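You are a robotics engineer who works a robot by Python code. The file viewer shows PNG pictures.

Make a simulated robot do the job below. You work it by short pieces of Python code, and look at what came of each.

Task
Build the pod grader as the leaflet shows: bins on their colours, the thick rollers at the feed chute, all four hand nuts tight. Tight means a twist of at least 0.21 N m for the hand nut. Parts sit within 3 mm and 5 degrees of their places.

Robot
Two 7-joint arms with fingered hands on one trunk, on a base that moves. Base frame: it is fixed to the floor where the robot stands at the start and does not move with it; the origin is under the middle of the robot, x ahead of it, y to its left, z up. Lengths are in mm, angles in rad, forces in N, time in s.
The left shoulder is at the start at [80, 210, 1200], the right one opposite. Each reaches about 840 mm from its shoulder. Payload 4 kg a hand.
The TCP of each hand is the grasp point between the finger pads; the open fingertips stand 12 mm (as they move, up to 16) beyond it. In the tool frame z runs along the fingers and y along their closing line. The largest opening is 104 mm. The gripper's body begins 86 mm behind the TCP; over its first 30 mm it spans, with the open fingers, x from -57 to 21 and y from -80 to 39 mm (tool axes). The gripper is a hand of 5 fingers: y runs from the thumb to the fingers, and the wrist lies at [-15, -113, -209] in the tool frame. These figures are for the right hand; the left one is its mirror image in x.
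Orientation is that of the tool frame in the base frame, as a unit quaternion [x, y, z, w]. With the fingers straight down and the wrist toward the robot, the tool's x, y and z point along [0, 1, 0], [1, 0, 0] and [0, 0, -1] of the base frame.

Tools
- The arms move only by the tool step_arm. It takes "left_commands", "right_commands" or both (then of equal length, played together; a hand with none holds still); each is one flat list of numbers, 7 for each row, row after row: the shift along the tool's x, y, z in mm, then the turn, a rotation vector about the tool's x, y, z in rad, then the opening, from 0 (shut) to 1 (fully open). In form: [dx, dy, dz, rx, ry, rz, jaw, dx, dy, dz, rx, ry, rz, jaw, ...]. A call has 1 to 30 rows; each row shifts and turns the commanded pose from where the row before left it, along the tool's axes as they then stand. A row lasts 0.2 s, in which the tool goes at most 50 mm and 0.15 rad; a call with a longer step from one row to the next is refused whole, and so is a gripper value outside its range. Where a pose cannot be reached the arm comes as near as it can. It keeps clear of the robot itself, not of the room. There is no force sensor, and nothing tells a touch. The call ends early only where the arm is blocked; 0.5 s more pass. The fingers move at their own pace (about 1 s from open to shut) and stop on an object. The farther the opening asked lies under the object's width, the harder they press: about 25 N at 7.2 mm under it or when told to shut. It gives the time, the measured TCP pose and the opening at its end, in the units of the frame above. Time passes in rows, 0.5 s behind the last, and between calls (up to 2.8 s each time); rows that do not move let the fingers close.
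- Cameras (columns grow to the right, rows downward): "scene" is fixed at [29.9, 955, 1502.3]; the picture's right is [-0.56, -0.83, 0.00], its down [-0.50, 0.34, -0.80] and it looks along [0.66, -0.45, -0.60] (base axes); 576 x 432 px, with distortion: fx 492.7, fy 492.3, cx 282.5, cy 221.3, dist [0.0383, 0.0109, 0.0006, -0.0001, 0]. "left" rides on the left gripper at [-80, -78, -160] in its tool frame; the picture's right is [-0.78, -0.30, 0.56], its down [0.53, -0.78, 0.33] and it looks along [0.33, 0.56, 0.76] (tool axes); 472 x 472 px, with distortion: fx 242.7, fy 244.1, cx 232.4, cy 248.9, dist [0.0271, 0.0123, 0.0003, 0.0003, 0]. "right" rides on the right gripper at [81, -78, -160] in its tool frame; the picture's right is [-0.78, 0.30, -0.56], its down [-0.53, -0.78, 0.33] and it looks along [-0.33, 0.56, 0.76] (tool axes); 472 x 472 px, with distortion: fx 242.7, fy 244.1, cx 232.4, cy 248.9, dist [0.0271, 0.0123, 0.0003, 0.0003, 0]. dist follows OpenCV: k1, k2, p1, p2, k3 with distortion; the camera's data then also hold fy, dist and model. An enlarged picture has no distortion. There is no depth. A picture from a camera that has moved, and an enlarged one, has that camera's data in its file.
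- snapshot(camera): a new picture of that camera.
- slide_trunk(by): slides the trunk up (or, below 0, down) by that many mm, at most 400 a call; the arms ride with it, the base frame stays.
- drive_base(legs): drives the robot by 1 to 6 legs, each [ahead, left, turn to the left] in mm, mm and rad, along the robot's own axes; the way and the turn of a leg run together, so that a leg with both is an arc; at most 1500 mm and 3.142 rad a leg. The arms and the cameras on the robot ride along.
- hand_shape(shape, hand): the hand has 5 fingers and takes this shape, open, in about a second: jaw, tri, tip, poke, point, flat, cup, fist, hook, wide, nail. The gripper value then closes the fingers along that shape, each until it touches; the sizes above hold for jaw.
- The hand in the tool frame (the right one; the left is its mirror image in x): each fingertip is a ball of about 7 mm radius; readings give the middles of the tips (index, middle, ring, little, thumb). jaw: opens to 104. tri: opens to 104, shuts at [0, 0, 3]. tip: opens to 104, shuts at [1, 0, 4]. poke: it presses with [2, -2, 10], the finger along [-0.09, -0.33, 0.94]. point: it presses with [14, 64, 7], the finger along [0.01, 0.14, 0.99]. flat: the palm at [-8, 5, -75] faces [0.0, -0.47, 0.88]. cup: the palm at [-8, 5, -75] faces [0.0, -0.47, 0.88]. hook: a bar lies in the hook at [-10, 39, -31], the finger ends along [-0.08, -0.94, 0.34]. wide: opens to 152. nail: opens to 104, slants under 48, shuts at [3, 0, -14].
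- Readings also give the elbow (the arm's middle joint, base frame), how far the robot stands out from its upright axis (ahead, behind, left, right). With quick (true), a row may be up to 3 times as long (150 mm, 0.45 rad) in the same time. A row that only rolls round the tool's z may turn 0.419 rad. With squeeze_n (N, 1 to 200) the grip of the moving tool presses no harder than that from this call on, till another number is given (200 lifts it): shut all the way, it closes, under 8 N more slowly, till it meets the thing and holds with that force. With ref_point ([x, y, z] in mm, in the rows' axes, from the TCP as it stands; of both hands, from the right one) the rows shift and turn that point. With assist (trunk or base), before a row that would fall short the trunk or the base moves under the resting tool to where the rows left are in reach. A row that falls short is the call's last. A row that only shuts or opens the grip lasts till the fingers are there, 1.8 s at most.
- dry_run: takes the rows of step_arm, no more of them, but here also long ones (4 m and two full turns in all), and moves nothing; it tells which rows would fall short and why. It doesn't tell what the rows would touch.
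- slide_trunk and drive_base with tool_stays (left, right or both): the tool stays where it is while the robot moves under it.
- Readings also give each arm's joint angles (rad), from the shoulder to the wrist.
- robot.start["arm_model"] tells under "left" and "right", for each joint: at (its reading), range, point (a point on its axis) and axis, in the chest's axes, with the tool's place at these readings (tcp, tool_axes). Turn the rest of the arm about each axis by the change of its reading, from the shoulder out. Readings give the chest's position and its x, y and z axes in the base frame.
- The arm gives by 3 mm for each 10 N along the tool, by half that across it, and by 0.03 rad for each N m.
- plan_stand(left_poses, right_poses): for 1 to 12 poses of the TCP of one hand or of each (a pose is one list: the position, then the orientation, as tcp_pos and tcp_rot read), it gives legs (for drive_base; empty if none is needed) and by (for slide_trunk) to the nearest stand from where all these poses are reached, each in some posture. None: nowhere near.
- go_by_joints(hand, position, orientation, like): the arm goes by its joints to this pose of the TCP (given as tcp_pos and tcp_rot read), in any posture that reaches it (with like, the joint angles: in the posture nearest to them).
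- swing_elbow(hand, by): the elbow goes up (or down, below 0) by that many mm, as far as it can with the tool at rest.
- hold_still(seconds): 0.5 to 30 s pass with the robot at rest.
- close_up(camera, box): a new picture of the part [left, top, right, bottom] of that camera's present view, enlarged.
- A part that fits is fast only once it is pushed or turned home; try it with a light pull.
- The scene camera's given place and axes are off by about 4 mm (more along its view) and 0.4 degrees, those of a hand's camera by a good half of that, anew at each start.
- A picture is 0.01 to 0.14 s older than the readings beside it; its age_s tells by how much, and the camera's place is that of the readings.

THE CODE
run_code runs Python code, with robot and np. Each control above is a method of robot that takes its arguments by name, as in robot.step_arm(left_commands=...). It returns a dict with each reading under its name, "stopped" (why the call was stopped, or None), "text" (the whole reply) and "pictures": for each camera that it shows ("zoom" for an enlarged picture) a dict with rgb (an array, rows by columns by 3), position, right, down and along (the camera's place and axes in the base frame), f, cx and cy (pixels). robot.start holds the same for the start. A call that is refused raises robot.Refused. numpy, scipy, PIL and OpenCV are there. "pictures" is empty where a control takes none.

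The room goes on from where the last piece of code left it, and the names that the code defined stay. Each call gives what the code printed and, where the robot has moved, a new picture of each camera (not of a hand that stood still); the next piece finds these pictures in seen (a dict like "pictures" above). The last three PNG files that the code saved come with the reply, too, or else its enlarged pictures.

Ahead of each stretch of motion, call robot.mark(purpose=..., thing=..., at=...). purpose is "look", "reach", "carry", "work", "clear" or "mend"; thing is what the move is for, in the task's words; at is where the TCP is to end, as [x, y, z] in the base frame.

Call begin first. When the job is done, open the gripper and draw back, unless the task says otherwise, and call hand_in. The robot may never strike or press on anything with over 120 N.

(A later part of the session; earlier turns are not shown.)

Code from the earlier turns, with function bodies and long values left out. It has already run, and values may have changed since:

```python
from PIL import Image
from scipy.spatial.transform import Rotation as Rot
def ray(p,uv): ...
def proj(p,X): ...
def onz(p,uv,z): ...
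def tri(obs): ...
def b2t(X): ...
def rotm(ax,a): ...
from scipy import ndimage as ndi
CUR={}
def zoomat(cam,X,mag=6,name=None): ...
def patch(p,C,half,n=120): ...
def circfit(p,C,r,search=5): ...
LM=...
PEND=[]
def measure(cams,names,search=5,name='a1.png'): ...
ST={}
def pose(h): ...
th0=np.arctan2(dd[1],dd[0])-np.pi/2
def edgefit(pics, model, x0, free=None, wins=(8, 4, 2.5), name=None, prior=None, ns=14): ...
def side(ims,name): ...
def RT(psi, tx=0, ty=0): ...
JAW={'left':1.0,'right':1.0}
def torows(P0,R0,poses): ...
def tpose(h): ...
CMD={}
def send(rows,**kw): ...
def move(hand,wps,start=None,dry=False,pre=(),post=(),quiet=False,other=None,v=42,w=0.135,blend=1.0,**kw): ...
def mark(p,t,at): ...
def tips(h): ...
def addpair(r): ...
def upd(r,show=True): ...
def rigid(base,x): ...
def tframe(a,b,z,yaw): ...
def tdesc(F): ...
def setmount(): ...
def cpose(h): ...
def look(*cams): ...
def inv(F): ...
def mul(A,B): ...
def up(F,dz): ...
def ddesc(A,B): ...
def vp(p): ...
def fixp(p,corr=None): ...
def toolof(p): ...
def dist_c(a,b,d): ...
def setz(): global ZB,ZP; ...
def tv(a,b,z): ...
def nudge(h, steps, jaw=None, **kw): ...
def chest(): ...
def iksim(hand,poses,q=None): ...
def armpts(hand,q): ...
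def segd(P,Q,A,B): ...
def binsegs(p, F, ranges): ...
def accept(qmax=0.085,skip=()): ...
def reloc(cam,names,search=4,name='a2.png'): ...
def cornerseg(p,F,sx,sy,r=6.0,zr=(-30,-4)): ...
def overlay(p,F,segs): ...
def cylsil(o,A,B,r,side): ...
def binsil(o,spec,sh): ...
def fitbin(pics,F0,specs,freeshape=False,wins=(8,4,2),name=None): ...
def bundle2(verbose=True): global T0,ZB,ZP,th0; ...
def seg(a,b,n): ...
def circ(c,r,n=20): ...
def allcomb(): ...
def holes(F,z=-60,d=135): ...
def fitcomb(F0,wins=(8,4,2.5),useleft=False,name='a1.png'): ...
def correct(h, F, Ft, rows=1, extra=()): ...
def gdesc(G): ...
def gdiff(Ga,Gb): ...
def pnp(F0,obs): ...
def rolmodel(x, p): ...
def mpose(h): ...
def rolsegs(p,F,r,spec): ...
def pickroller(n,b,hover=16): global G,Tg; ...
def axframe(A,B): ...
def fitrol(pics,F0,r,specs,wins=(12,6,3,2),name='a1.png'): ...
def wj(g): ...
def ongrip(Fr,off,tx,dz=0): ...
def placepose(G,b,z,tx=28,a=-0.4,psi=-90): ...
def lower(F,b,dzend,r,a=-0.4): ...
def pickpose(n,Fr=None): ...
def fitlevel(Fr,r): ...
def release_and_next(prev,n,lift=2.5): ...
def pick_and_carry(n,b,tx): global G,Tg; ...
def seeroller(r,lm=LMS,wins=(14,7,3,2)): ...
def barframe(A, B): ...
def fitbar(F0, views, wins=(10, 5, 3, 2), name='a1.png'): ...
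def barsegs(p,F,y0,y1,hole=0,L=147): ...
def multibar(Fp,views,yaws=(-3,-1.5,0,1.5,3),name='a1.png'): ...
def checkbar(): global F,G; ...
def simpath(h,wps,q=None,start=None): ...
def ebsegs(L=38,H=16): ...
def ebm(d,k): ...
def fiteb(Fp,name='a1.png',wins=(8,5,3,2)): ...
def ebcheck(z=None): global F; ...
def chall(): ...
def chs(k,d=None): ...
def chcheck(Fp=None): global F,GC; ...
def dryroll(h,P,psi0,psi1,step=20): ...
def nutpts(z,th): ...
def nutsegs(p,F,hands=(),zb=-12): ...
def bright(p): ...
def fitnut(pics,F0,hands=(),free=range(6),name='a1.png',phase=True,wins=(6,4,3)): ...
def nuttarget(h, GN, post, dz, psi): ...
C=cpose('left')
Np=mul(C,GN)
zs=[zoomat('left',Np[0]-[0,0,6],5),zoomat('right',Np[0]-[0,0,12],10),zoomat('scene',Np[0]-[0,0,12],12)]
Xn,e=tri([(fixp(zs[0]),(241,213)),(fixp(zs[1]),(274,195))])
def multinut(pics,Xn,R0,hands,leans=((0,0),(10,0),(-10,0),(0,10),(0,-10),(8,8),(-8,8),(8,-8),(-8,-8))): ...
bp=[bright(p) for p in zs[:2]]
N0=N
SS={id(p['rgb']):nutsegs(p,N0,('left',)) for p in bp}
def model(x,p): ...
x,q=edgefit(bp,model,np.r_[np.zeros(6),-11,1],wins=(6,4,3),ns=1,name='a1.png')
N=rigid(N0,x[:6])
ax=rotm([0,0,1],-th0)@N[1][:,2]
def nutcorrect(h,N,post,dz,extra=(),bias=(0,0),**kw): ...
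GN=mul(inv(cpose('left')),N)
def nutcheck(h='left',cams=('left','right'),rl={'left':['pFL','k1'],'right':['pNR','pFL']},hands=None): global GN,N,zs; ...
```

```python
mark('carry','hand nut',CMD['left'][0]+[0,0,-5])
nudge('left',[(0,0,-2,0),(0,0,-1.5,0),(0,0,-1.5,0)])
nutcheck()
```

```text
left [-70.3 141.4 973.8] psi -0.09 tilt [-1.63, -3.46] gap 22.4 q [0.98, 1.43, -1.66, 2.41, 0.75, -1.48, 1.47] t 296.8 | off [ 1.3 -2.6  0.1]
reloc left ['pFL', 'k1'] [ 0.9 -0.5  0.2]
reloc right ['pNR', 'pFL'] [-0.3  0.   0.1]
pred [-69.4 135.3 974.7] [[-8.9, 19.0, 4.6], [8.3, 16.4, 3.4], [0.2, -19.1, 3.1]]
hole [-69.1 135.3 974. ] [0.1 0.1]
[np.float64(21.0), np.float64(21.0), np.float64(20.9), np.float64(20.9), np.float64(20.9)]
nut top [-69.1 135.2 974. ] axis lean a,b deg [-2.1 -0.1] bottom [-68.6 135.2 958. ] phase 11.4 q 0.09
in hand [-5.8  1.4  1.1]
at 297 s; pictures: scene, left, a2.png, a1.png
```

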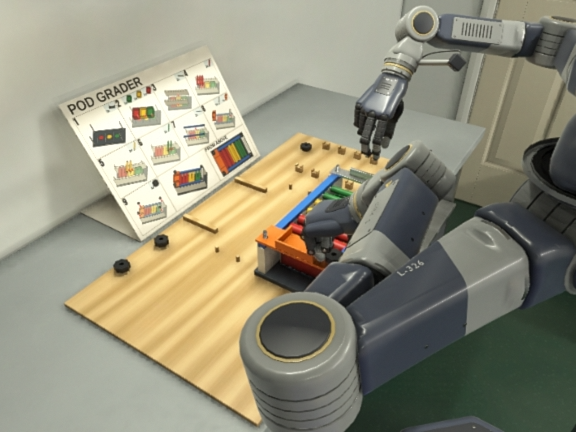

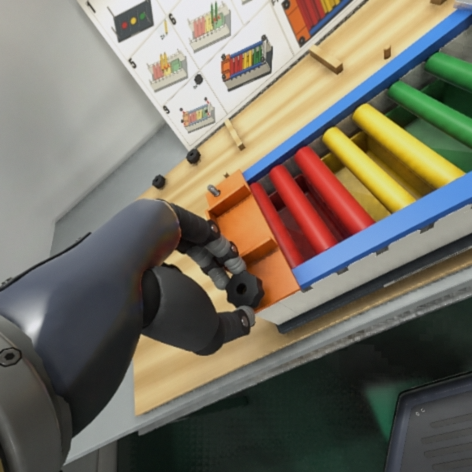

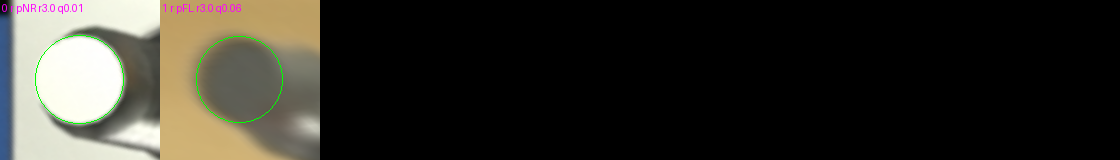

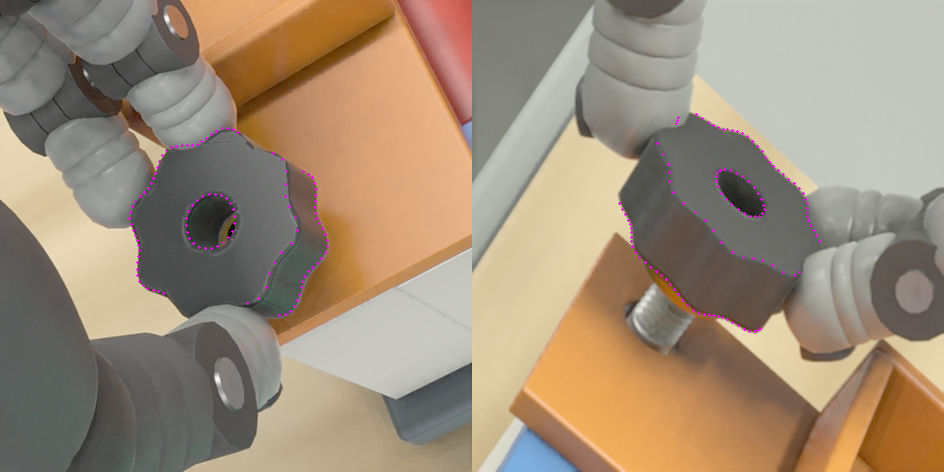

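```python
nudge('left',[(0.8,0,-2,0),(0,0,-2,0)])
nutcheck()
```

```text
left [-68.9 141.  971.2] psi -0.09 tilt [-1.63, -3.46] gap 22.4 q [0.98, 1.43, -1.67, 2.4, 0.74, -1.47, 1.47] t 297.6 | off [ 1.8 -3.   1.5]
reloc left ['pFL', 'k1'] [ 0.6 -1.1 -0.3]
reloc right ['pNR', 'pFL'] [-0.3  0.   0.1]
pred [-67.3 135.5 970.4] [[-8.9, 19.0, 4.6], [8.3, 16.4, 3.4], [0.2, -19.1, 3.1]]
hole [-67.8 135.6 970.8] [0. 0.]
[np.float64(20.4), np.float64(20.4), np.float64(20.4), np.float64(20.4), np.float64(20.4)]
nut top [-67.8 135.4 970.8] axis lean a,b deg [-1.1  0.9] bottom [-67.5 135.2 954.8] phase 11.3 q 0.08
in hand [-5.9  0.9  0.7]
at 298 s; pictures: scene, left, a2.png, a1.png
```

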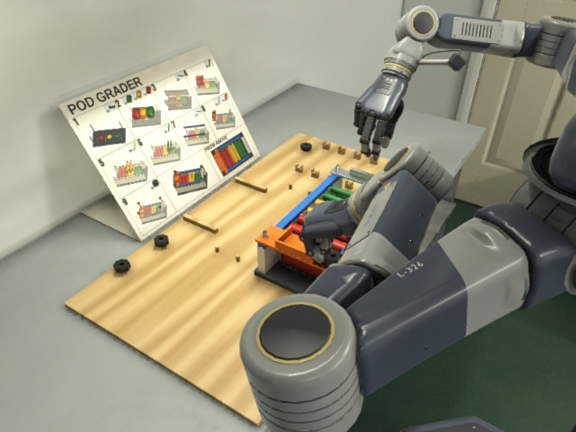

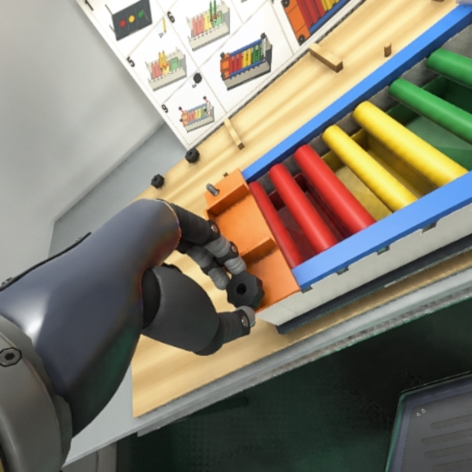

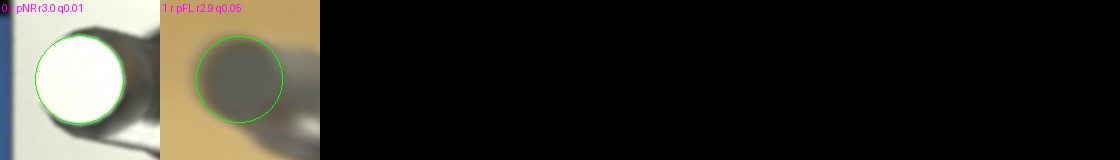

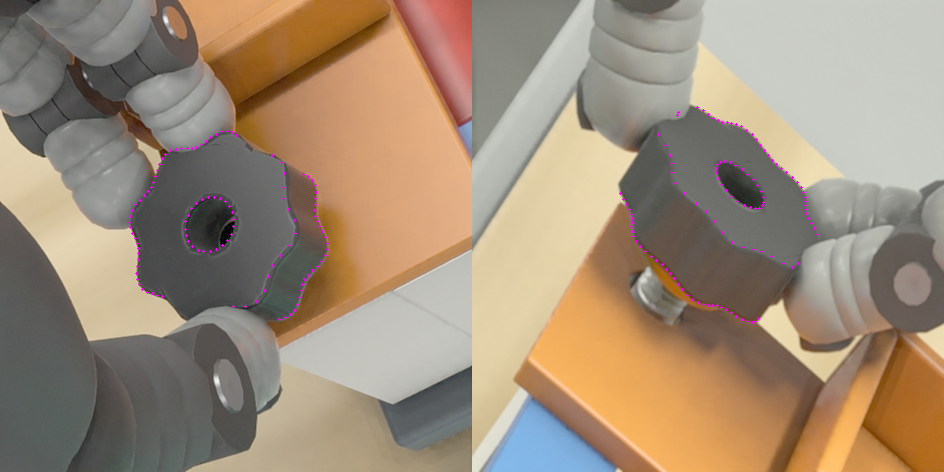

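```python
PO=LM['pNL'][0]
Pa=np.r_[PO[:2],978]+tv(-1.3,2.3,0)
mark('reach','hand nut',Pa)
P,R=CMD['left']
move('left',[(P+tv(-0.5,-3,5),RT(0),wj(36),12),(Pa,RT(60),wj(36))],start=CMD['left'],pre=(wj(33),))
def nutfree(post,cams,rl,z0,hands=('left',),mags=None):
    global N,zs
    look(*cams)
    for c in cams:
        if c in rl: reloc(c,rl[c],search=3,name='a2.png')
    X0=np.r_[LM[post][0][:2],z0];zs=[zoomat(c,X0-[0,0,8],(5 if np.linalg.norm(CUR[c]['position']-X0)<260 else 10)) for c in cams]
    import io,contextlib
    best=[];bp=[bright(p) for p in zs];gs=[np.sqrt(sum(ndi.gaussian_gradient_magnitude(p['rgb'][...,k],1.5)**2 for k in range(3))) for p in bp]
    for dz in(-6,-4,-2,0,2):
        with contextlib.redirect_stdout(io.StringIO()): F=fitnut(zs,(X0+[0,0,dz],rotm([0,0,1],th0)),hands,name=None,wins=(8,5,3))
        s=0
        for p,g in zip(bp,gs):
            uv=proj(fixp(p),nutsegs(p,F,hands).mean(1)@F[1].T+F[0]);s+=np.minimum(ndi.map_coordinates(g,[uv[:,1],uv[:,0]],order=1),12).mean()
        best.append((s,F))
    best.sort(key=lambda t:-t[0]);print([round(o[0],1) for o in best]);N=fitnut(zs,best[0][1],hands,phase=False,wins=(3,2))
    for h in hands: print(h,'TCP by camera',b2t(cpose(h)[0]),'nut in tool',mul(inv(cpose(h)),N)[0])
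nutfree('pNL',('left','right'),{'left':['pFL','k1','k2'],'right':['pNR','pFL']},970)
```

```text
left [-70.  135.4 978.5] psi 59.75 tilt [-0.34, 0.14] gap 34.7 q [0.36, 1.77, -1.76, 2.05, 1.39, -1.91, 2.69] t 300.9 | off [-0.7 -1.9  0.5] [-0.34, 0.14, 0.25]
reloc left ['pFL', 'k1', 'k2'] [ 0.  -1.1 -0.5]
reloc right ['pNR', 'pFL'] [-0.3  0.   0.2]
[np.float64(20.4), np.float64(18.0), np.float64(11.9), np.float64(8.6), np.float64(8.2)]
nut top [-68.  135.4 969.2] axis lean a,b deg [ 0.1 -0.1] bottom [-68.  135.4 953.2] phase 11.5 q 0.09
left TCP by camera [-67.8 134.6 978.5] nut in tool [0.5 0.5 9.4]
at 301 s; pictures: scene, left, a2.png, a1.png
```

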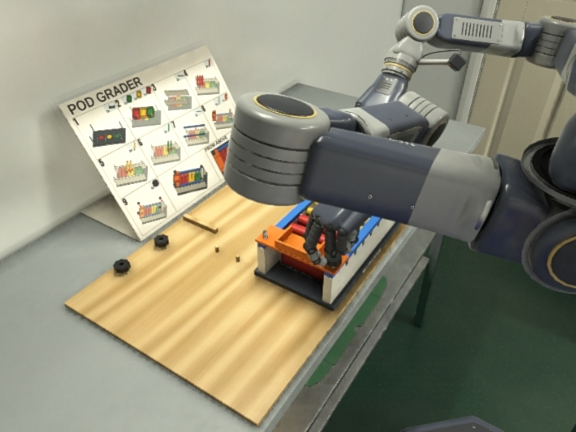

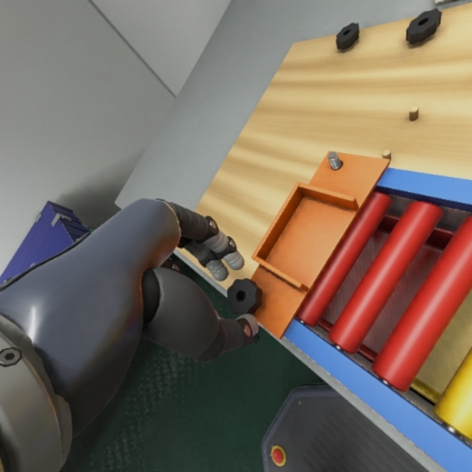

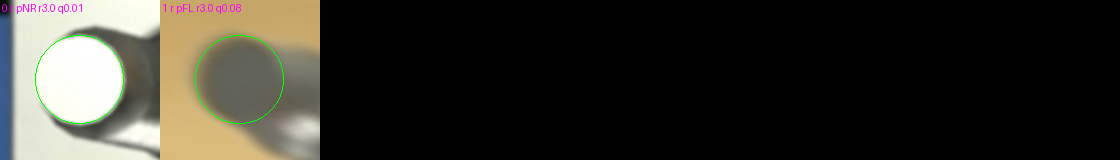

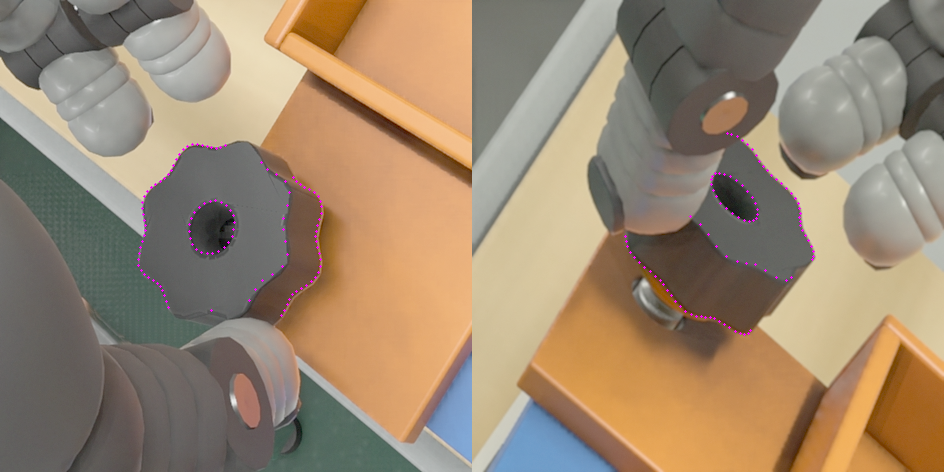

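```python
def rollrows(deg,jaw,step=0.40):
    a=np.radians(deg);n=int(np.ceil(abs(a)/step+0.8));w=np.ones(n);w[0]=w[-1]=0.6;w=w/w.sum()*a
    assert np.abs(w).max()<0.419
    return [[0,0,0,0,0,float(k),jaw] for k in w]
def play(h,rows,**kw):
    r=send({h:rows},**kw);P,R=CMD[h]
    for row in rows: P=P+R@np.array(row[:3],float);R=R@Rot.from_rotvec(row[3:6]).as_matrix()
    CMD[h]=(P,R);print(tpose(h),'| off',b2t(pose(h)[0])-b2t(P),np.degrees(Rot.from_matrix(R.T@pose(h)[1]).as_rotvec()).round(2).tolist());return r
mark('work','hand nut',np.r_[PO[:2],968])
play('left',[[0,0,5,0,0,0,wj(34)],[0,0,5,0,0,0,wj(32)],[0,0,0,0,0,0,0]]+rollrows(210,0,0.33),squeeze_n=8)
print(tips('left')[[0,1,4]])
nutfree('pNL',('left','right'),{'left':['pNR'],'right':['pNR','pFL']},970)
```

```text
left [-69.6 136.4 968.1] psi -150.13 tilt [-0.15, -0.07] gap 21.3 q [0.71, 1.5, -1.58, 1.56, 2.14, -1.67, -1.74] t 305.1 | off [-0.3 -0.8  0.1] [-0.15, -0.07, 0.13]
[[ -9.1  15.8   3.9]
 [  9.7  17.2   4.4]
 [ -1.2 -19.6   3. ]]
reloc left [] [0. 0. 0.]
reloc right ['pNR', 'pFL'] [-0.2  0.   0.1]
[np.float64(13.2), np.float64(11.8), np.float64(9.8), np.float64(8.2), np.float64(6.3)]
nut top [-67.9 135.5 968.4] axis lean a,b deg [-0.3  0.3] bottom [-67.8 135.4 952.4] phase 34.7 q 0.09
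left TCP by camera [-69.8 137.3 967.5] nut in tool [ 2.5 -0.7 -1. ]
at 305 s; pictures: scene, left, a2.png, a1.png
```

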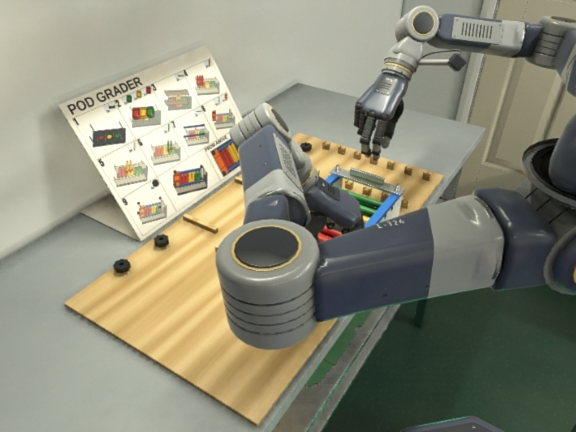

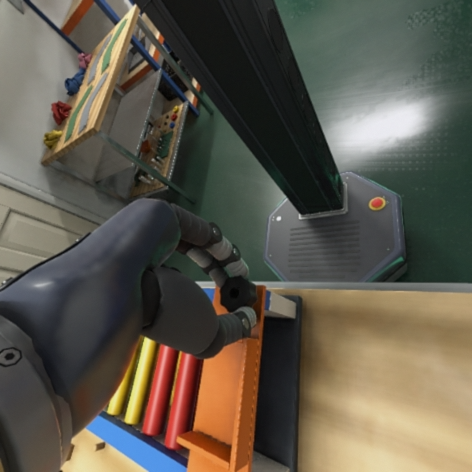

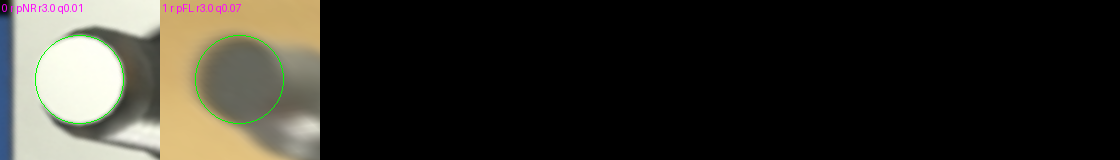

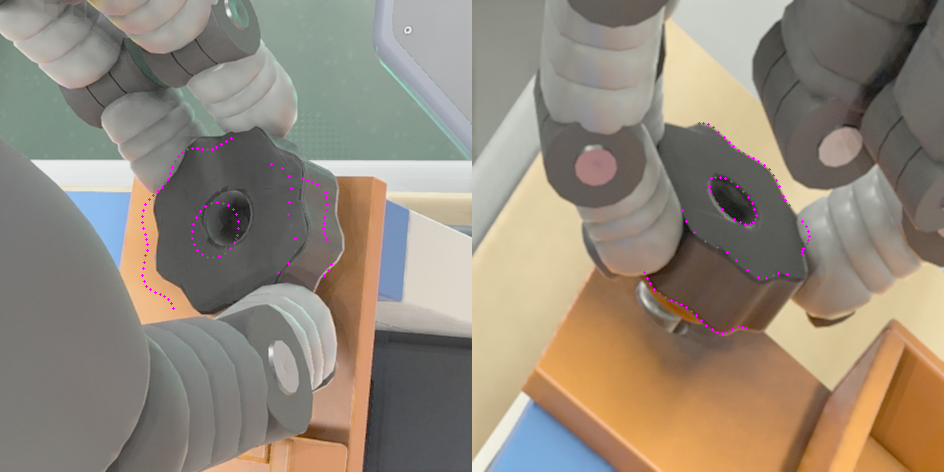

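```python
def stroke(h,deg,dz,lift=9,step=0.36,gap=31,back=None,**kw):
    back=deg if back is None else back;e=0.13;o=wj(gap)
    rows=[[0,0,0,0,0,0,o],[0,0,-lift,0,0,-e,o]]
    a=np.radians(back)-2*e;n=int(np.ceil(a/0.41));rows+=[[0,0,0,0,0,-a/n,o]]*n
    rows+=[[0,0,lift+dz,0,0,-e,o],[0,0,0,0,0,0,0]]+rollrows(deg,0,step)
    return play(h,rows,**kw)
def nutz(post,cam,rl,z0,hands):
    # height and phase of a nut on its post from one camera
    global N
    look(cam)
    if rl: reloc(cam,rl,search=3,name='a2.png')
    import io,contextlib
    X0=np.r_[LM[post][0][:2],z0];z=zoomat(cam,X0-[0,0,8],10 if np.linalg.norm(CUR[cam]['position']-X0)>260 else 5);p=bright(z)
    g=np.sqrt(sum(ndi.gaussian_gradient_magnitude(p['rgb'][...,k],1.5)**2 for k in range(3)));best=[]
    for dz in np.arange(-3,3.1,0.5):
        for a in np.arange(0,45,3):
            F=(X0+[0,0,dz],rotm([0,0,1],th0+np.radians(a)));uv=proj(fixp(p),nutsegs(p,F,hands).mean(1)@F[1].T+F[0])
            best.append((np.minimum(ndi.map_coordinates(g,[uv[:,1],uv[:,0]],order=1),12).mean(),F))
    F=max(best,key=lambda t:t[0])[1];N=fitnut([z],F,hands,free=[2,5],phase=False,wins=(5,3,2));return N
for k in range(4):
    stroke('left',210,0.73);nutz('pNL','right',['pNR','pFL'],968.4-0.73*(k+1),('left',))
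print(tips('left')[[0,1,4]])
```

```text
left [-68.7 136.  967.2] psi -150.13 tilt [-0.11, 0.4] gap 23.0 q [0.71, 1.5, -1.58, 1.56, 2.14, -1.67, -1.74] t 312.4 | off [ 0.6 -1.3 -0.1] [-0.11, 0.4, 0.13]
reloc right ['pNR', 'pFL'] [-0.1  0.3 -0.1]
nut top [-68.  135.  967.8] axis lean a,b deg [0. 0.] bottom [-68.  135.  951.8] phase 7.7 q 0.09
left [-68.5 136.2 966.6] psi -150.49 tilt [0.0, 0.0] gap 20.8 q [0.71, 1.49, -1.59, 1.55, 2.13, -1.68, -1.74] t 319.6 | off [ 0.8 -1.1  0.1] [0.0, 0.0, 0.49]
reloc right ['pNR', 'pFL'] [ 0.1  0.  -0.4]
nut top [-68.  135.  967.4] axis lean a,b deg [0. 0.] bottom [-68.  135.  951.4] phase 24.5 q 0.10
left [-68.6 133.7 967.1] psi -150.02 tilt [-0.25, -0.03] gap 19.3 q [0.7, 1.5, -1.59, 1.55, 2.13, -1.67, -1.74] t 326.7 | off [ 0.7 -3.5  1.3] [-0.25, -0.03, 0.02]
reloc right ['pNR', 'pFL'] [-0.3 -0.4 -0. ]
nut top [-68.  135.  966.6] axis lean a,b deg [0. 0.] bottom [-68.  135.  950.6] phase 44.4 q 0.09
left [-68.1 136.5 966.4] psi -149.91 tilt [-0.25, -0.04] gap 20.8 q [0.71, 1.5, -1.6, 1.55, 2.14, -1.66, -1.74] t 334.0 | off [ 1.2 -0.8  1.3] [-0.25, -0.04, -0.09]
reloc right ['pNR', 'pFL'] [-0.2 -0.4 -0.1]
nut top [-68.  135.  965.9] axis lean a,b deg [0. 0.] bottom [-68.  135.  949.9] phase 17.4 q 0.10
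[[ -9.   15.9   3.5]
 [  7.8  18.7   3.3]
 [ -0.4 -19.3   3. ]]
at 334 s; pictures: scene, a2.png, a1.png
```

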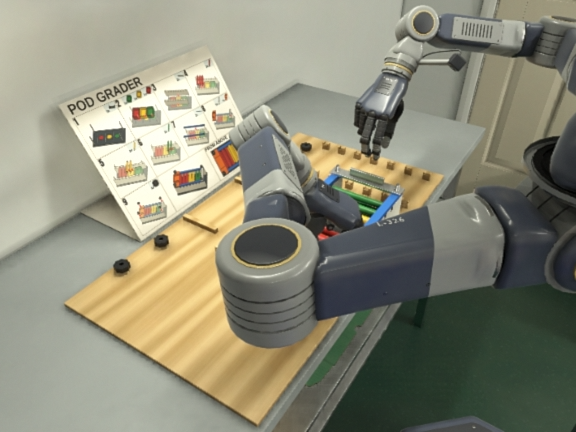

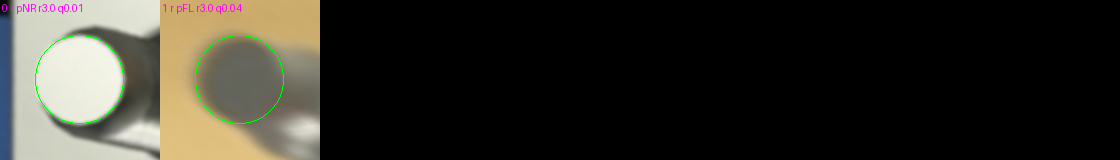

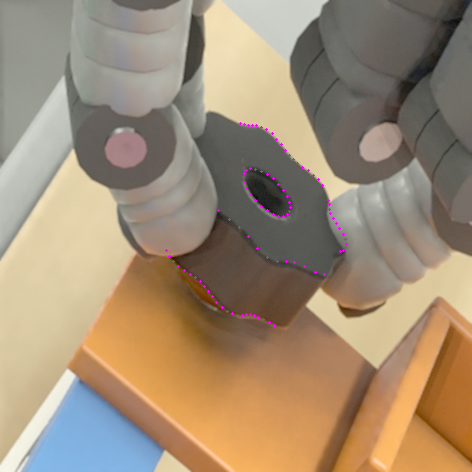

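```python
stroke('left',210,0.7);nutz('pNL','right',['pNR','pFL'],965.2,('left',))
print(tips('left')[[0,1,4]])
```

```text
left [-69.1 135.4 964.6] psi -150.13 tilt [-0.29, -0.14] gap 21.8 q [0.7, 1.49, -1.6, 1.55, 2.13, -1.67, -1.74] t 341.1 | off [ 0.2 -1.9  0.2] [-0.29, -0.14, 0.13]
reloc right ['pNR', 'pFL'] [-0.1 -1.  -0.1]
nut top [-68.  135.  965.1] axis lean a,b deg [0. 0.] bottom [-68.  135.  949.1] phase 42.3 q 0.11
[[ -8.4  17.8   3.4]
 [  9.3  17.2   4.6]
 [  0.6 -20.4   2.7]]
at 341 s; pictures: scene, a2.png, a1.png
```

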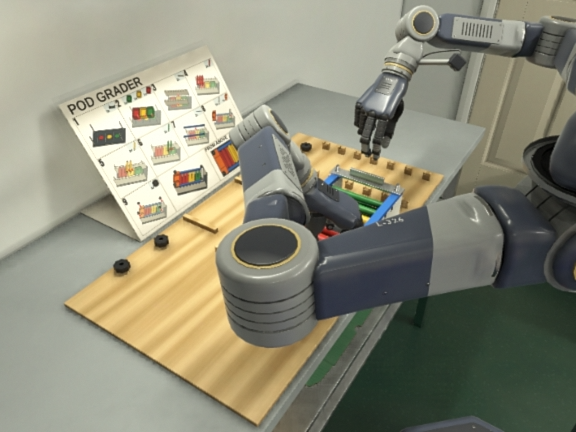

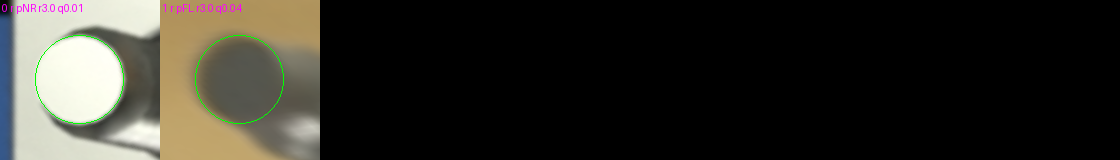

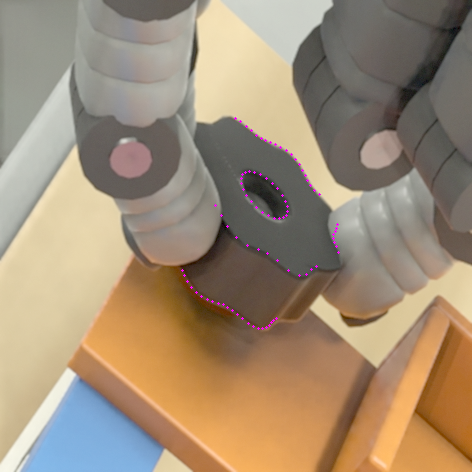

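```python
stroke('left',100,0.5,back=210,step=0.28,squeeze_n=22);nutz('pNL','right',['pNR','pFL'],964.7,('left',))
print(tips('left')[[0,1,4]])
look('left');zl0=zoomat('left',cpose('left')[0],6);side([bright(zl0)],'a3.png')
```

```text
left [-68.7 133.8 965.6] psi -40.23 tilt [-0.23, 0.12] gap 18.8 q [1.14, 1.74, -1.82, 2.27, 1.15, -0.71, 0.64] t 347.7 | off [ 0.6 -3.5  1.7] [-0.23, 0.12, 0.23]
reloc right ['pNR', 'pFL'] [ 0.2 -0.2 -0.2]
nut top [-68.  135.  964.4] axis lean a,b deg [0. 0.] bottom [-68.  135.  948.4] phase 35.6 q 0.10
[[ -9.   14.2   4.4]
 [  8.3  17.1   2.6]
 [  0.  -18.7   2.8]]
at 348 s; pictures: scene, left, a2.png, a1.png, a3.png
```

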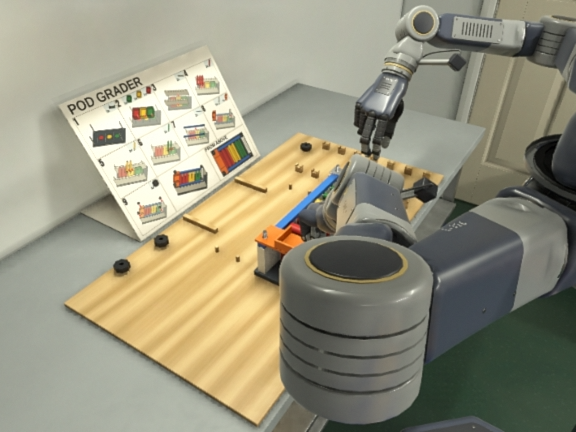

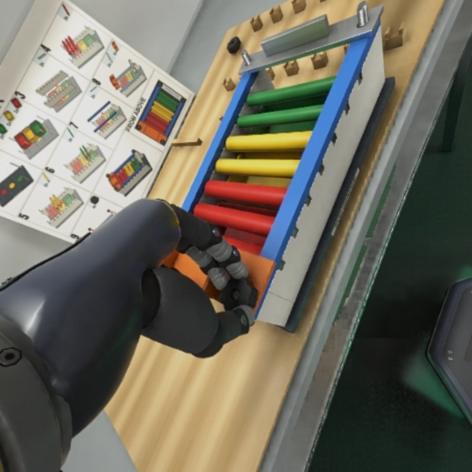

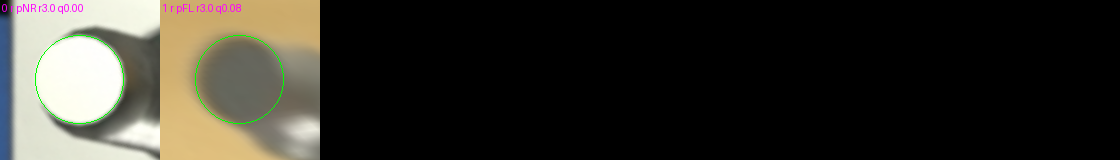

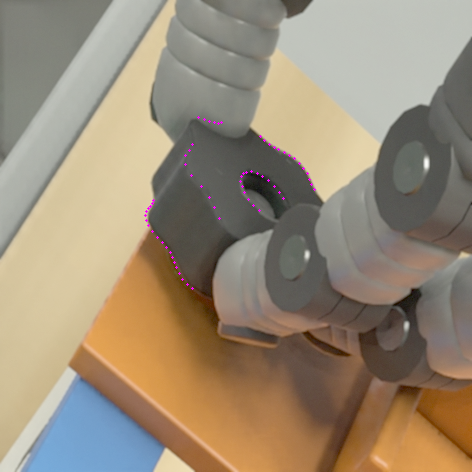

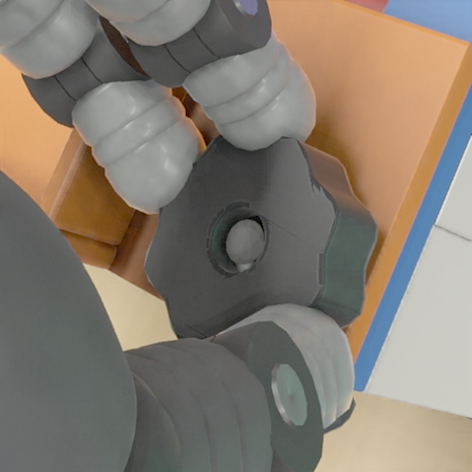

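```python
def turnon(h,deg,post,cam,rl,z0,dz=0,step=0.15):
    global zl0
    n=int(np.ceil(np.radians(deg)/step));play(h,[[0,0,dz/n,0,0,np.radians(deg)/n,0]]*n)
    if cam: nutz(post,cam,rl,z0,(h,))
    print(tips(h)[[0,1,4]].tolist())
    look(h);zl1=zoomat(h,cpose(h)[0],6);side([bright(zl0),bright(zl1)],'a3.png');zl0=zl1
turnon('left',50,'pNL','right',['pNR','pFL'],964.3,dz=1)
```

```text
left [-70.4 135.2 965.2] psi -89.97 tilt [-0.25, 0.07] gap 18.6 q [1.1, 1.52, -1.66, 1.92, 1.98, -1.04, -0.89] t 349.3 | off [-1.1 -2.   2.3] [-0.25, 0.07, -0.03]
reloc right ['pNR', 'pFL'] [ 0.2 -0.4 -0.2]
nut top [-68.  135.  964.3] axis lean a,b deg [0. 0.] bottom [-68.  135.  948.3] phase 26.1 q 0.06
[[-10.7, 14.9, 3.3], [8.7, 16.8, 3.8], [1.7, -19.1, 1.7]]
at 349 s; pictures: scene, left, a2.png, a1.png, a3.png
```

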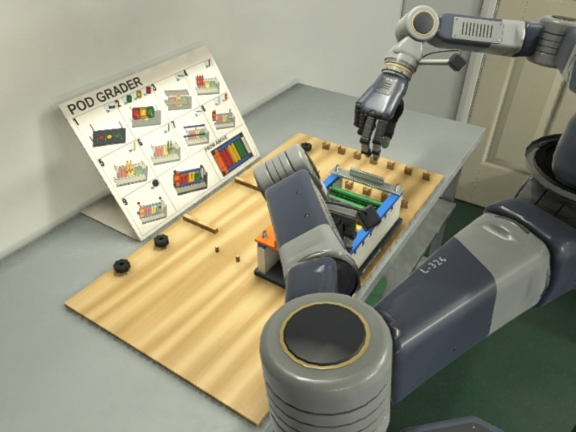

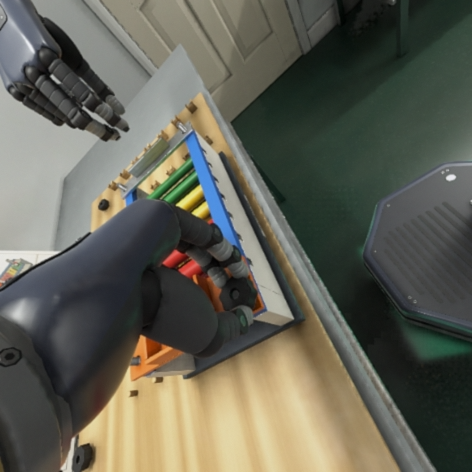

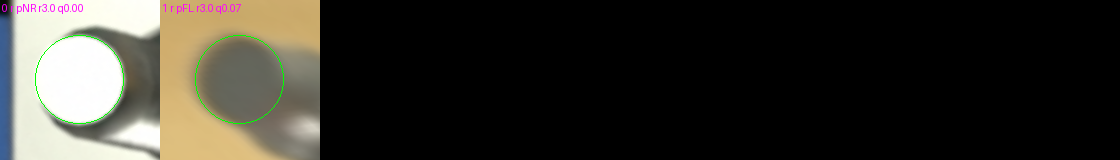

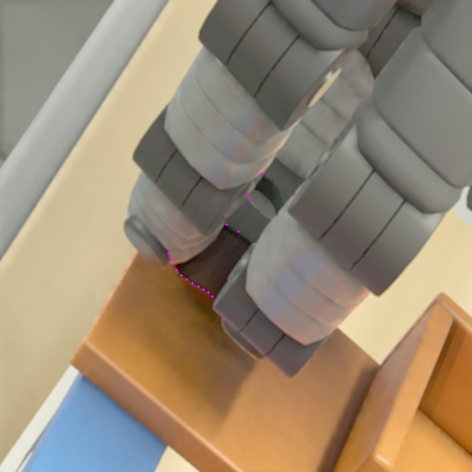

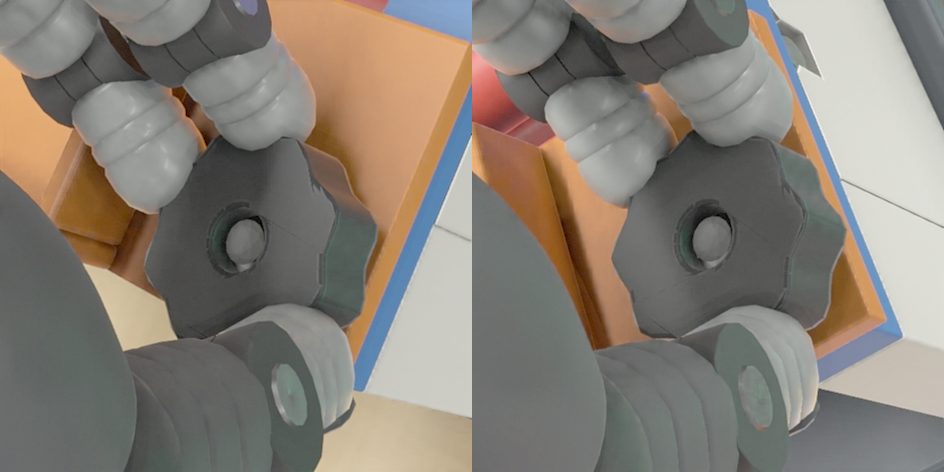

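```python
turnon('left',50,'pNL','right',['pNR','pFL'],964.2)
```

```text
left [-68.7 136.5 965.3] psi -139.98 tilt [-0.11, 0.03] gap 18.7 q [0.78, 1.5, -1.61, 1.6, 2.14, -1.57, -1.62] t 350.8 | off [ 0.6 -0.8  2.4] [-0.11, 0.03, -0.03]
reloc right ['pNR', 'pFL'] [ 0.2 -0.3 -0.2]
nut top [-68.  135.  964.1] axis lean a,b deg [0. 0.] bottom [-68.  135.  948.1] phase 25.5 q 0.12
[[-9.0, 15.5, 3.9], [9.2, 16.7, 2.7], [0.0, -17.9, 2.3]]
at 351 s; pictures: scene, left, a2.png, a1.png, a3.png
```

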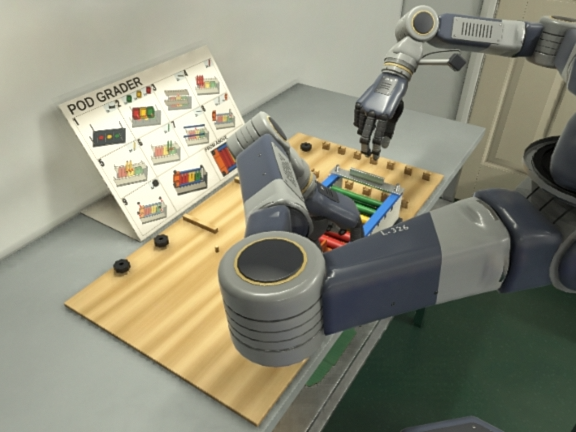

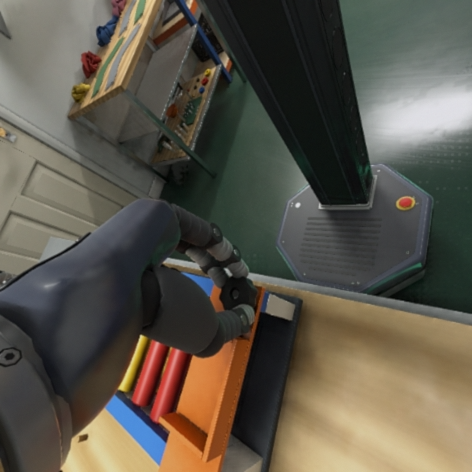

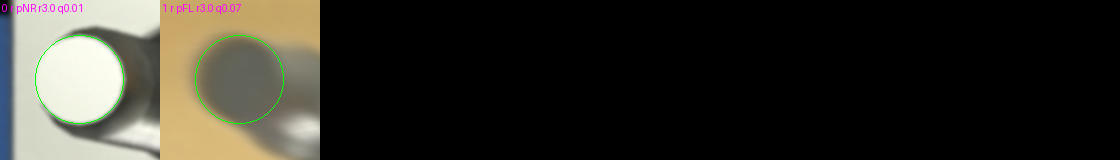

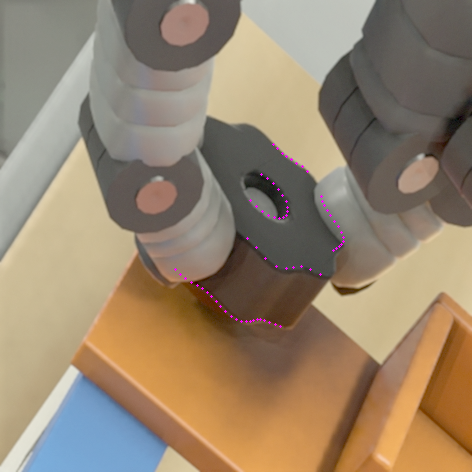

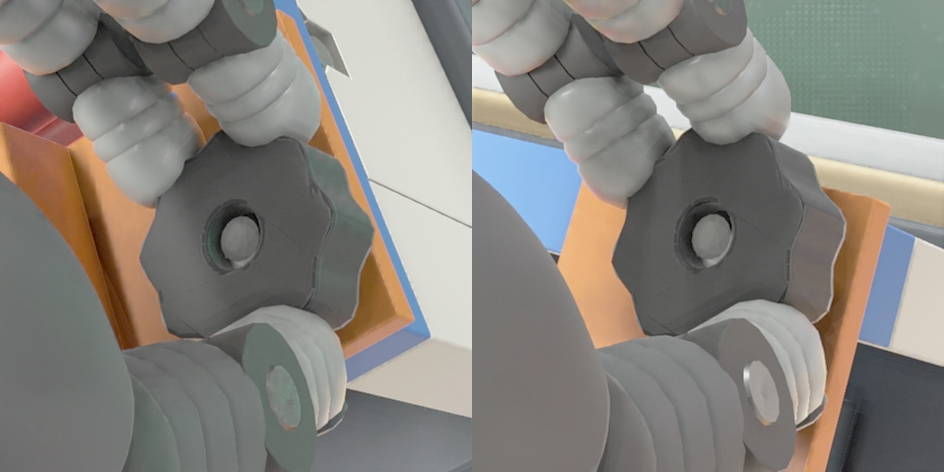

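```python
def regrip(h,back,dz=0,lift=9,gap=31,**kw):
    global zl0
    e=0.13;o=wj(gap);rows=[[0,0,0,0,0,0,o],[0,0,-lift,0,0,-e,o]]
    a=np.radians(back)-2*e;n=int(np.ceil(a/0.41));rows+=[[0,0,0,0,0,-a/n,o]]*n
    rows+=[[0,0,lift+dz,0,0,-e,o],[0,0,0,0,0,0,0]];play(h,rows,**kw);print(tips(h)[[0,1,4]].tolist())
    look(h);zl0=zoomat(h,cpose(h)[0],6)
regrip('left',200,0.2,squeeze_n=22)
turnon('left',90,'pNL','right',['pNR','pFL'],964.0,step=0.27)
```

```text
left [-68.5 135.1 962.5] psi 59.64 tilt [-0.43, 0.49] gap 23.8 q [0.34, 1.74, -1.83, 2.04, 1.35, -1.87, 2.72] t 355.2 | off [ 0.8 -2.2 -0.2] [-0.43, 0.49, 0.36]
[[-9.1, 15.8, 4.1], [8.9, 16.0, 2.9], [0.1, -20.4, 1.7]]
left [-66.8 139.7 962.5] psi -29.86 tilt [0.17, 0.15] gap 11.8 q [1.1, 1.77, -1.82, 2.32, 0.99, -0.81, 0.98] t 357.1 | off [ 2.5  2.4 -0.2] [0.17, 0.15, -0.14]
reloc right ['pNR', 'pFL'] [-0.1  1.3  0.3]
nut top [-68.  135.  964.2] axis lean a,b deg [0. 0.] bottom [-68.  135.  948.2] phase 7.5 q 0.14
[[-10.5, 14.3, 3.0], [9.1, 9.3, 2.9], [-4.7, -14.1, 2.0]]
at 357 s; pictures: scene, left, a2.png, a1.png, a3.png
```

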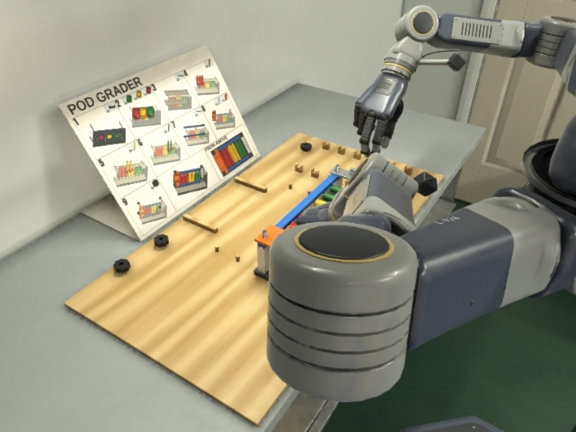

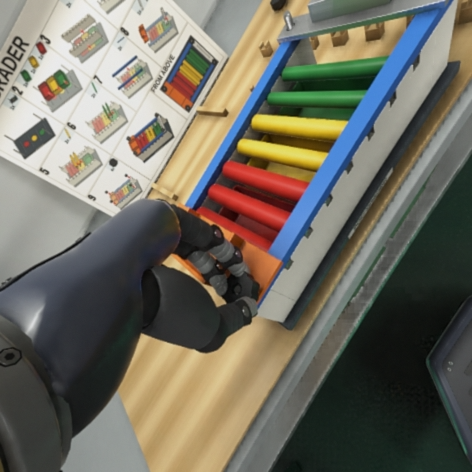

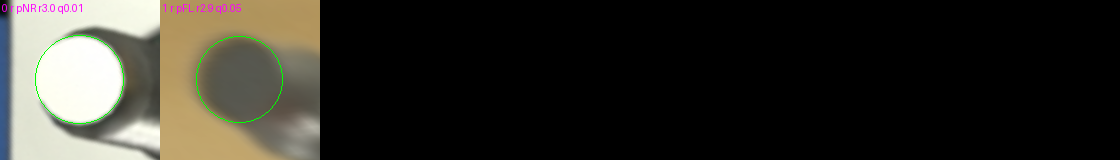

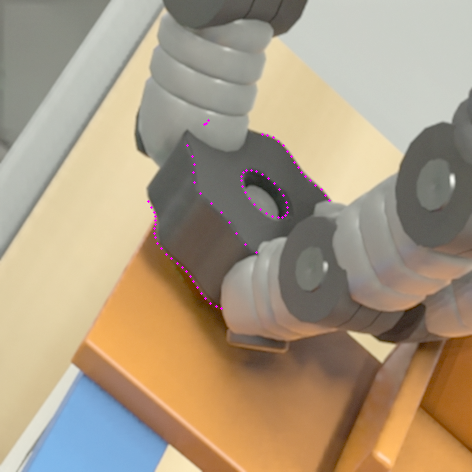

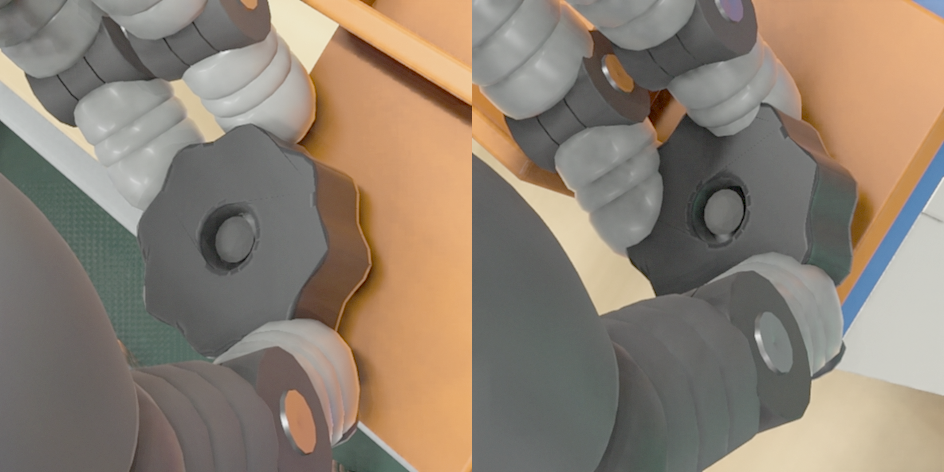

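```python
IM=np.array(Image.open('a3.png').convert('RGB'))
pA=dict(zl0);pA['rgb']=IM[:,:472];pB=dict(zl0);pB['rgb']=IM[:,472:944]
def topview(p,uv,z):
    X=onz(fixp(p),uv,z);P=patch(p,X,18,432).mean(-1);hp=P-ndi.gaussian_filter(P,5);return Image.fromarray(np.clip(128+hp*14,0,255).astype(np.uint8)).convert('RGB')
side([topview(pA,(229,238),964.2),topview(pB,(246,210),964.2)],'a1.png')
print(robot.start['text'][:1500] if 'text' in robot.start else robot.start.keys())
```

```text
time: 0.0
left_tcp_pos: [383.0, 401.1, 1127.5]
left_tcp_rot: [0.707, 0.707, -0.002, 0.0]
left_finger_gap: 103.7
left_shape: jaw
left_fingertips: [[-6.7, 56.9, 2.9], [11.4, 58.4, 3.7], [26.7, 60.3, -0.1], [42.3, 57.9, -19.5], [0.1, -59.1, 1.3]]
left_joint angles: [1.314, 1.196, -0.532, 1.923, 1.225, -2.014, 0.162]
left_elbow: [139.7, 474.6, 1073.5]
right_tcp_pos: [565.9, 32.8, 1111.3]
right_tcp_rot: [0.707, 0.707, -0.002, 0.0]
right_finger_gap: 103.6
right_shape: jaw
right_fingertips: [[5.4, 57.4, 2.7], [-10.6, 59.3, 4.3], [-28.2, 58.9, 0.4], [-42.9, 57.6, -19.2], [0.0, -58.9, 1.7]]
right_joint angles: [-0.595, 1.187, 0.077, 1.321, -0.412, -1.897, 0.29]
right_elbow: [300.8, -56.2, 1067.8]
trunk travel left (down, up): [-575.0, 265.0]
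robot x, y, heading: [-0.2, 0.5, 0.006]
stands out: [642.0, 270.0, 544.0, 298.0]
chest position: [3.0, 1.8, 1199.6]
chest axes: [[1.0, 0.0, -0.0024], [0.0, 1.0, -0.0017], [0.0024, 0.0017, 1.0]]
at 357 s; pictures: a1.png
```

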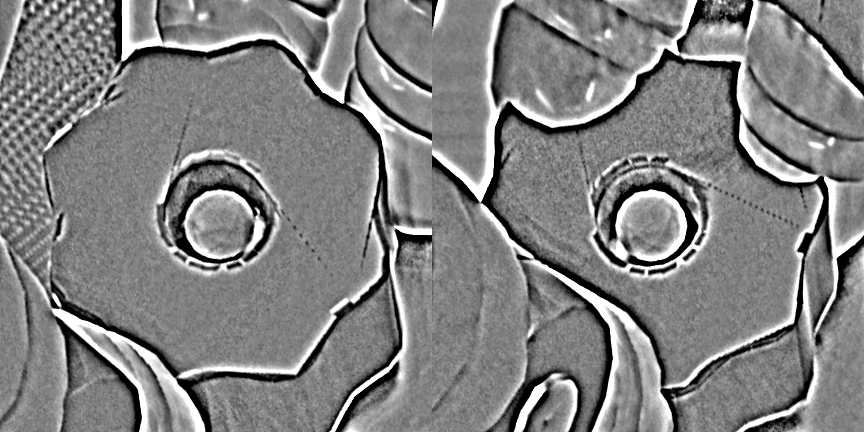

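```python
look('scene','right')
def drift(cam,names,search=3):
    measure([cam],names,search=search,name='a2.png')
    for d in PEND: print(cam,d['nm'],(b2t(d['c'])-b2t(LM[d['nm']][0])).round(2),'r %.2f q %.2f'%(d['r'],d['q']))
    PEND.clear()
drift('right',['pNR','pFL','k3','k2'])
drift('scene',['pFL','pFR','pNR','k1','k2','kR'])
print({k:ST[k] for k in ST if 'chest' in k or 'robot' in k})
```

```text
right pNR [-0.4 -1.8  0. ] r 2.98 q 0.01
right pFL [-0.6 -3.4  0. ] r 2.93 q 0.06
right k3 [ 0.1 -1.   0. ] r 3.47 q 0.16
right k2 [0.7 1.4 0. ] r 4.17 q 0.25
scene pFL [0.7 0.1 0. ] r 2.95 q 0.02
scene pFR [0.3 0.4 0. ] r 3.05 q 0.06
scene pNR [-3.6 -0.8  0. ] r 3.29 q 0.16
scene k1 [ 0.4 -0.1  0. ] r 4.21 q 0.07
scene k2 [ 0.4 -0.2  0. ] r 4.23 q 0.07
scene kR [ 0.2 -0.1  0. ] r 4.16 q 0.10
{'robot x, y, heading': [191.8, 279.5, 0.389], 'chest position': [194.4, 280.7, 1201.7], 'chest axes': [[0.9262, 0.3771, -0.0019], [-0.3771, 0.9262, -0.0009], [0.0014, 0.0016, 1.0]]}
at 357 s; pictures: a2.png
```

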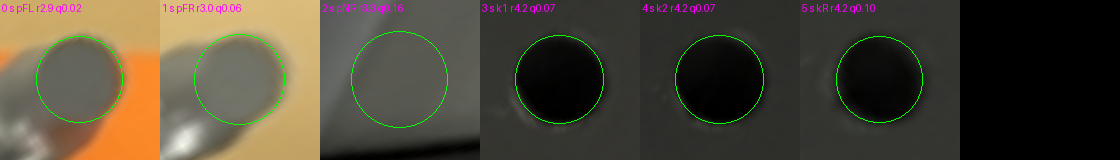

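```python
def nutturn(pA,pB,name='a1.png',z=964.2):
    ims=[]
    for p in(pA,pB):
        P=fixp(p);C=toolof(CUR['left']) if False else None
        o,d=ray(P,(236,236));X=onz(P,(236,236),z);c,r,q=circfit(bright(p),X,4.4,6);Pp=patch(bright(p),c,18,432).mean(-1);hp=Pp-ndi.gaussian_filter(Pp,5)
        ims.append(Image.fromarray(np.clip(128+hp*14,0,255).astype(np.uint8)).convert('RGB'))
    side(ims,name)
zA=zl0
play('left',[[0,0,0,0,0,np.radians(8),0]]*5,squeeze_n=200)
print(tips('left')[[0,1,4]].tolist(),ST['chest position'])
look('left');zl0=zoomat('left',cpose('left')[0],6);side([bright(zA),bright(zl0)],'a3.png');nutturn(zA,zl0)
```

```text
left [-65.5 137.1 961.9] psi -69.50 tilt [0.02, 0.26] gap 11.1 q [1.16, 1.65, -1.75, 2.07, 1.82, -0.76, -0.44] t 358.6 | off [ 3.8 -0.2 -0.8] [0.02, 0.26, -0.5]
[[-11.3, 12.8, 3.7], [9.3, 10.0, 2.5], [-3.4, -14.2, 1.7]] [194.7, 281.7, 1204.4]
at 359 s; pictures: scene, left, a3.png, a1.png
```

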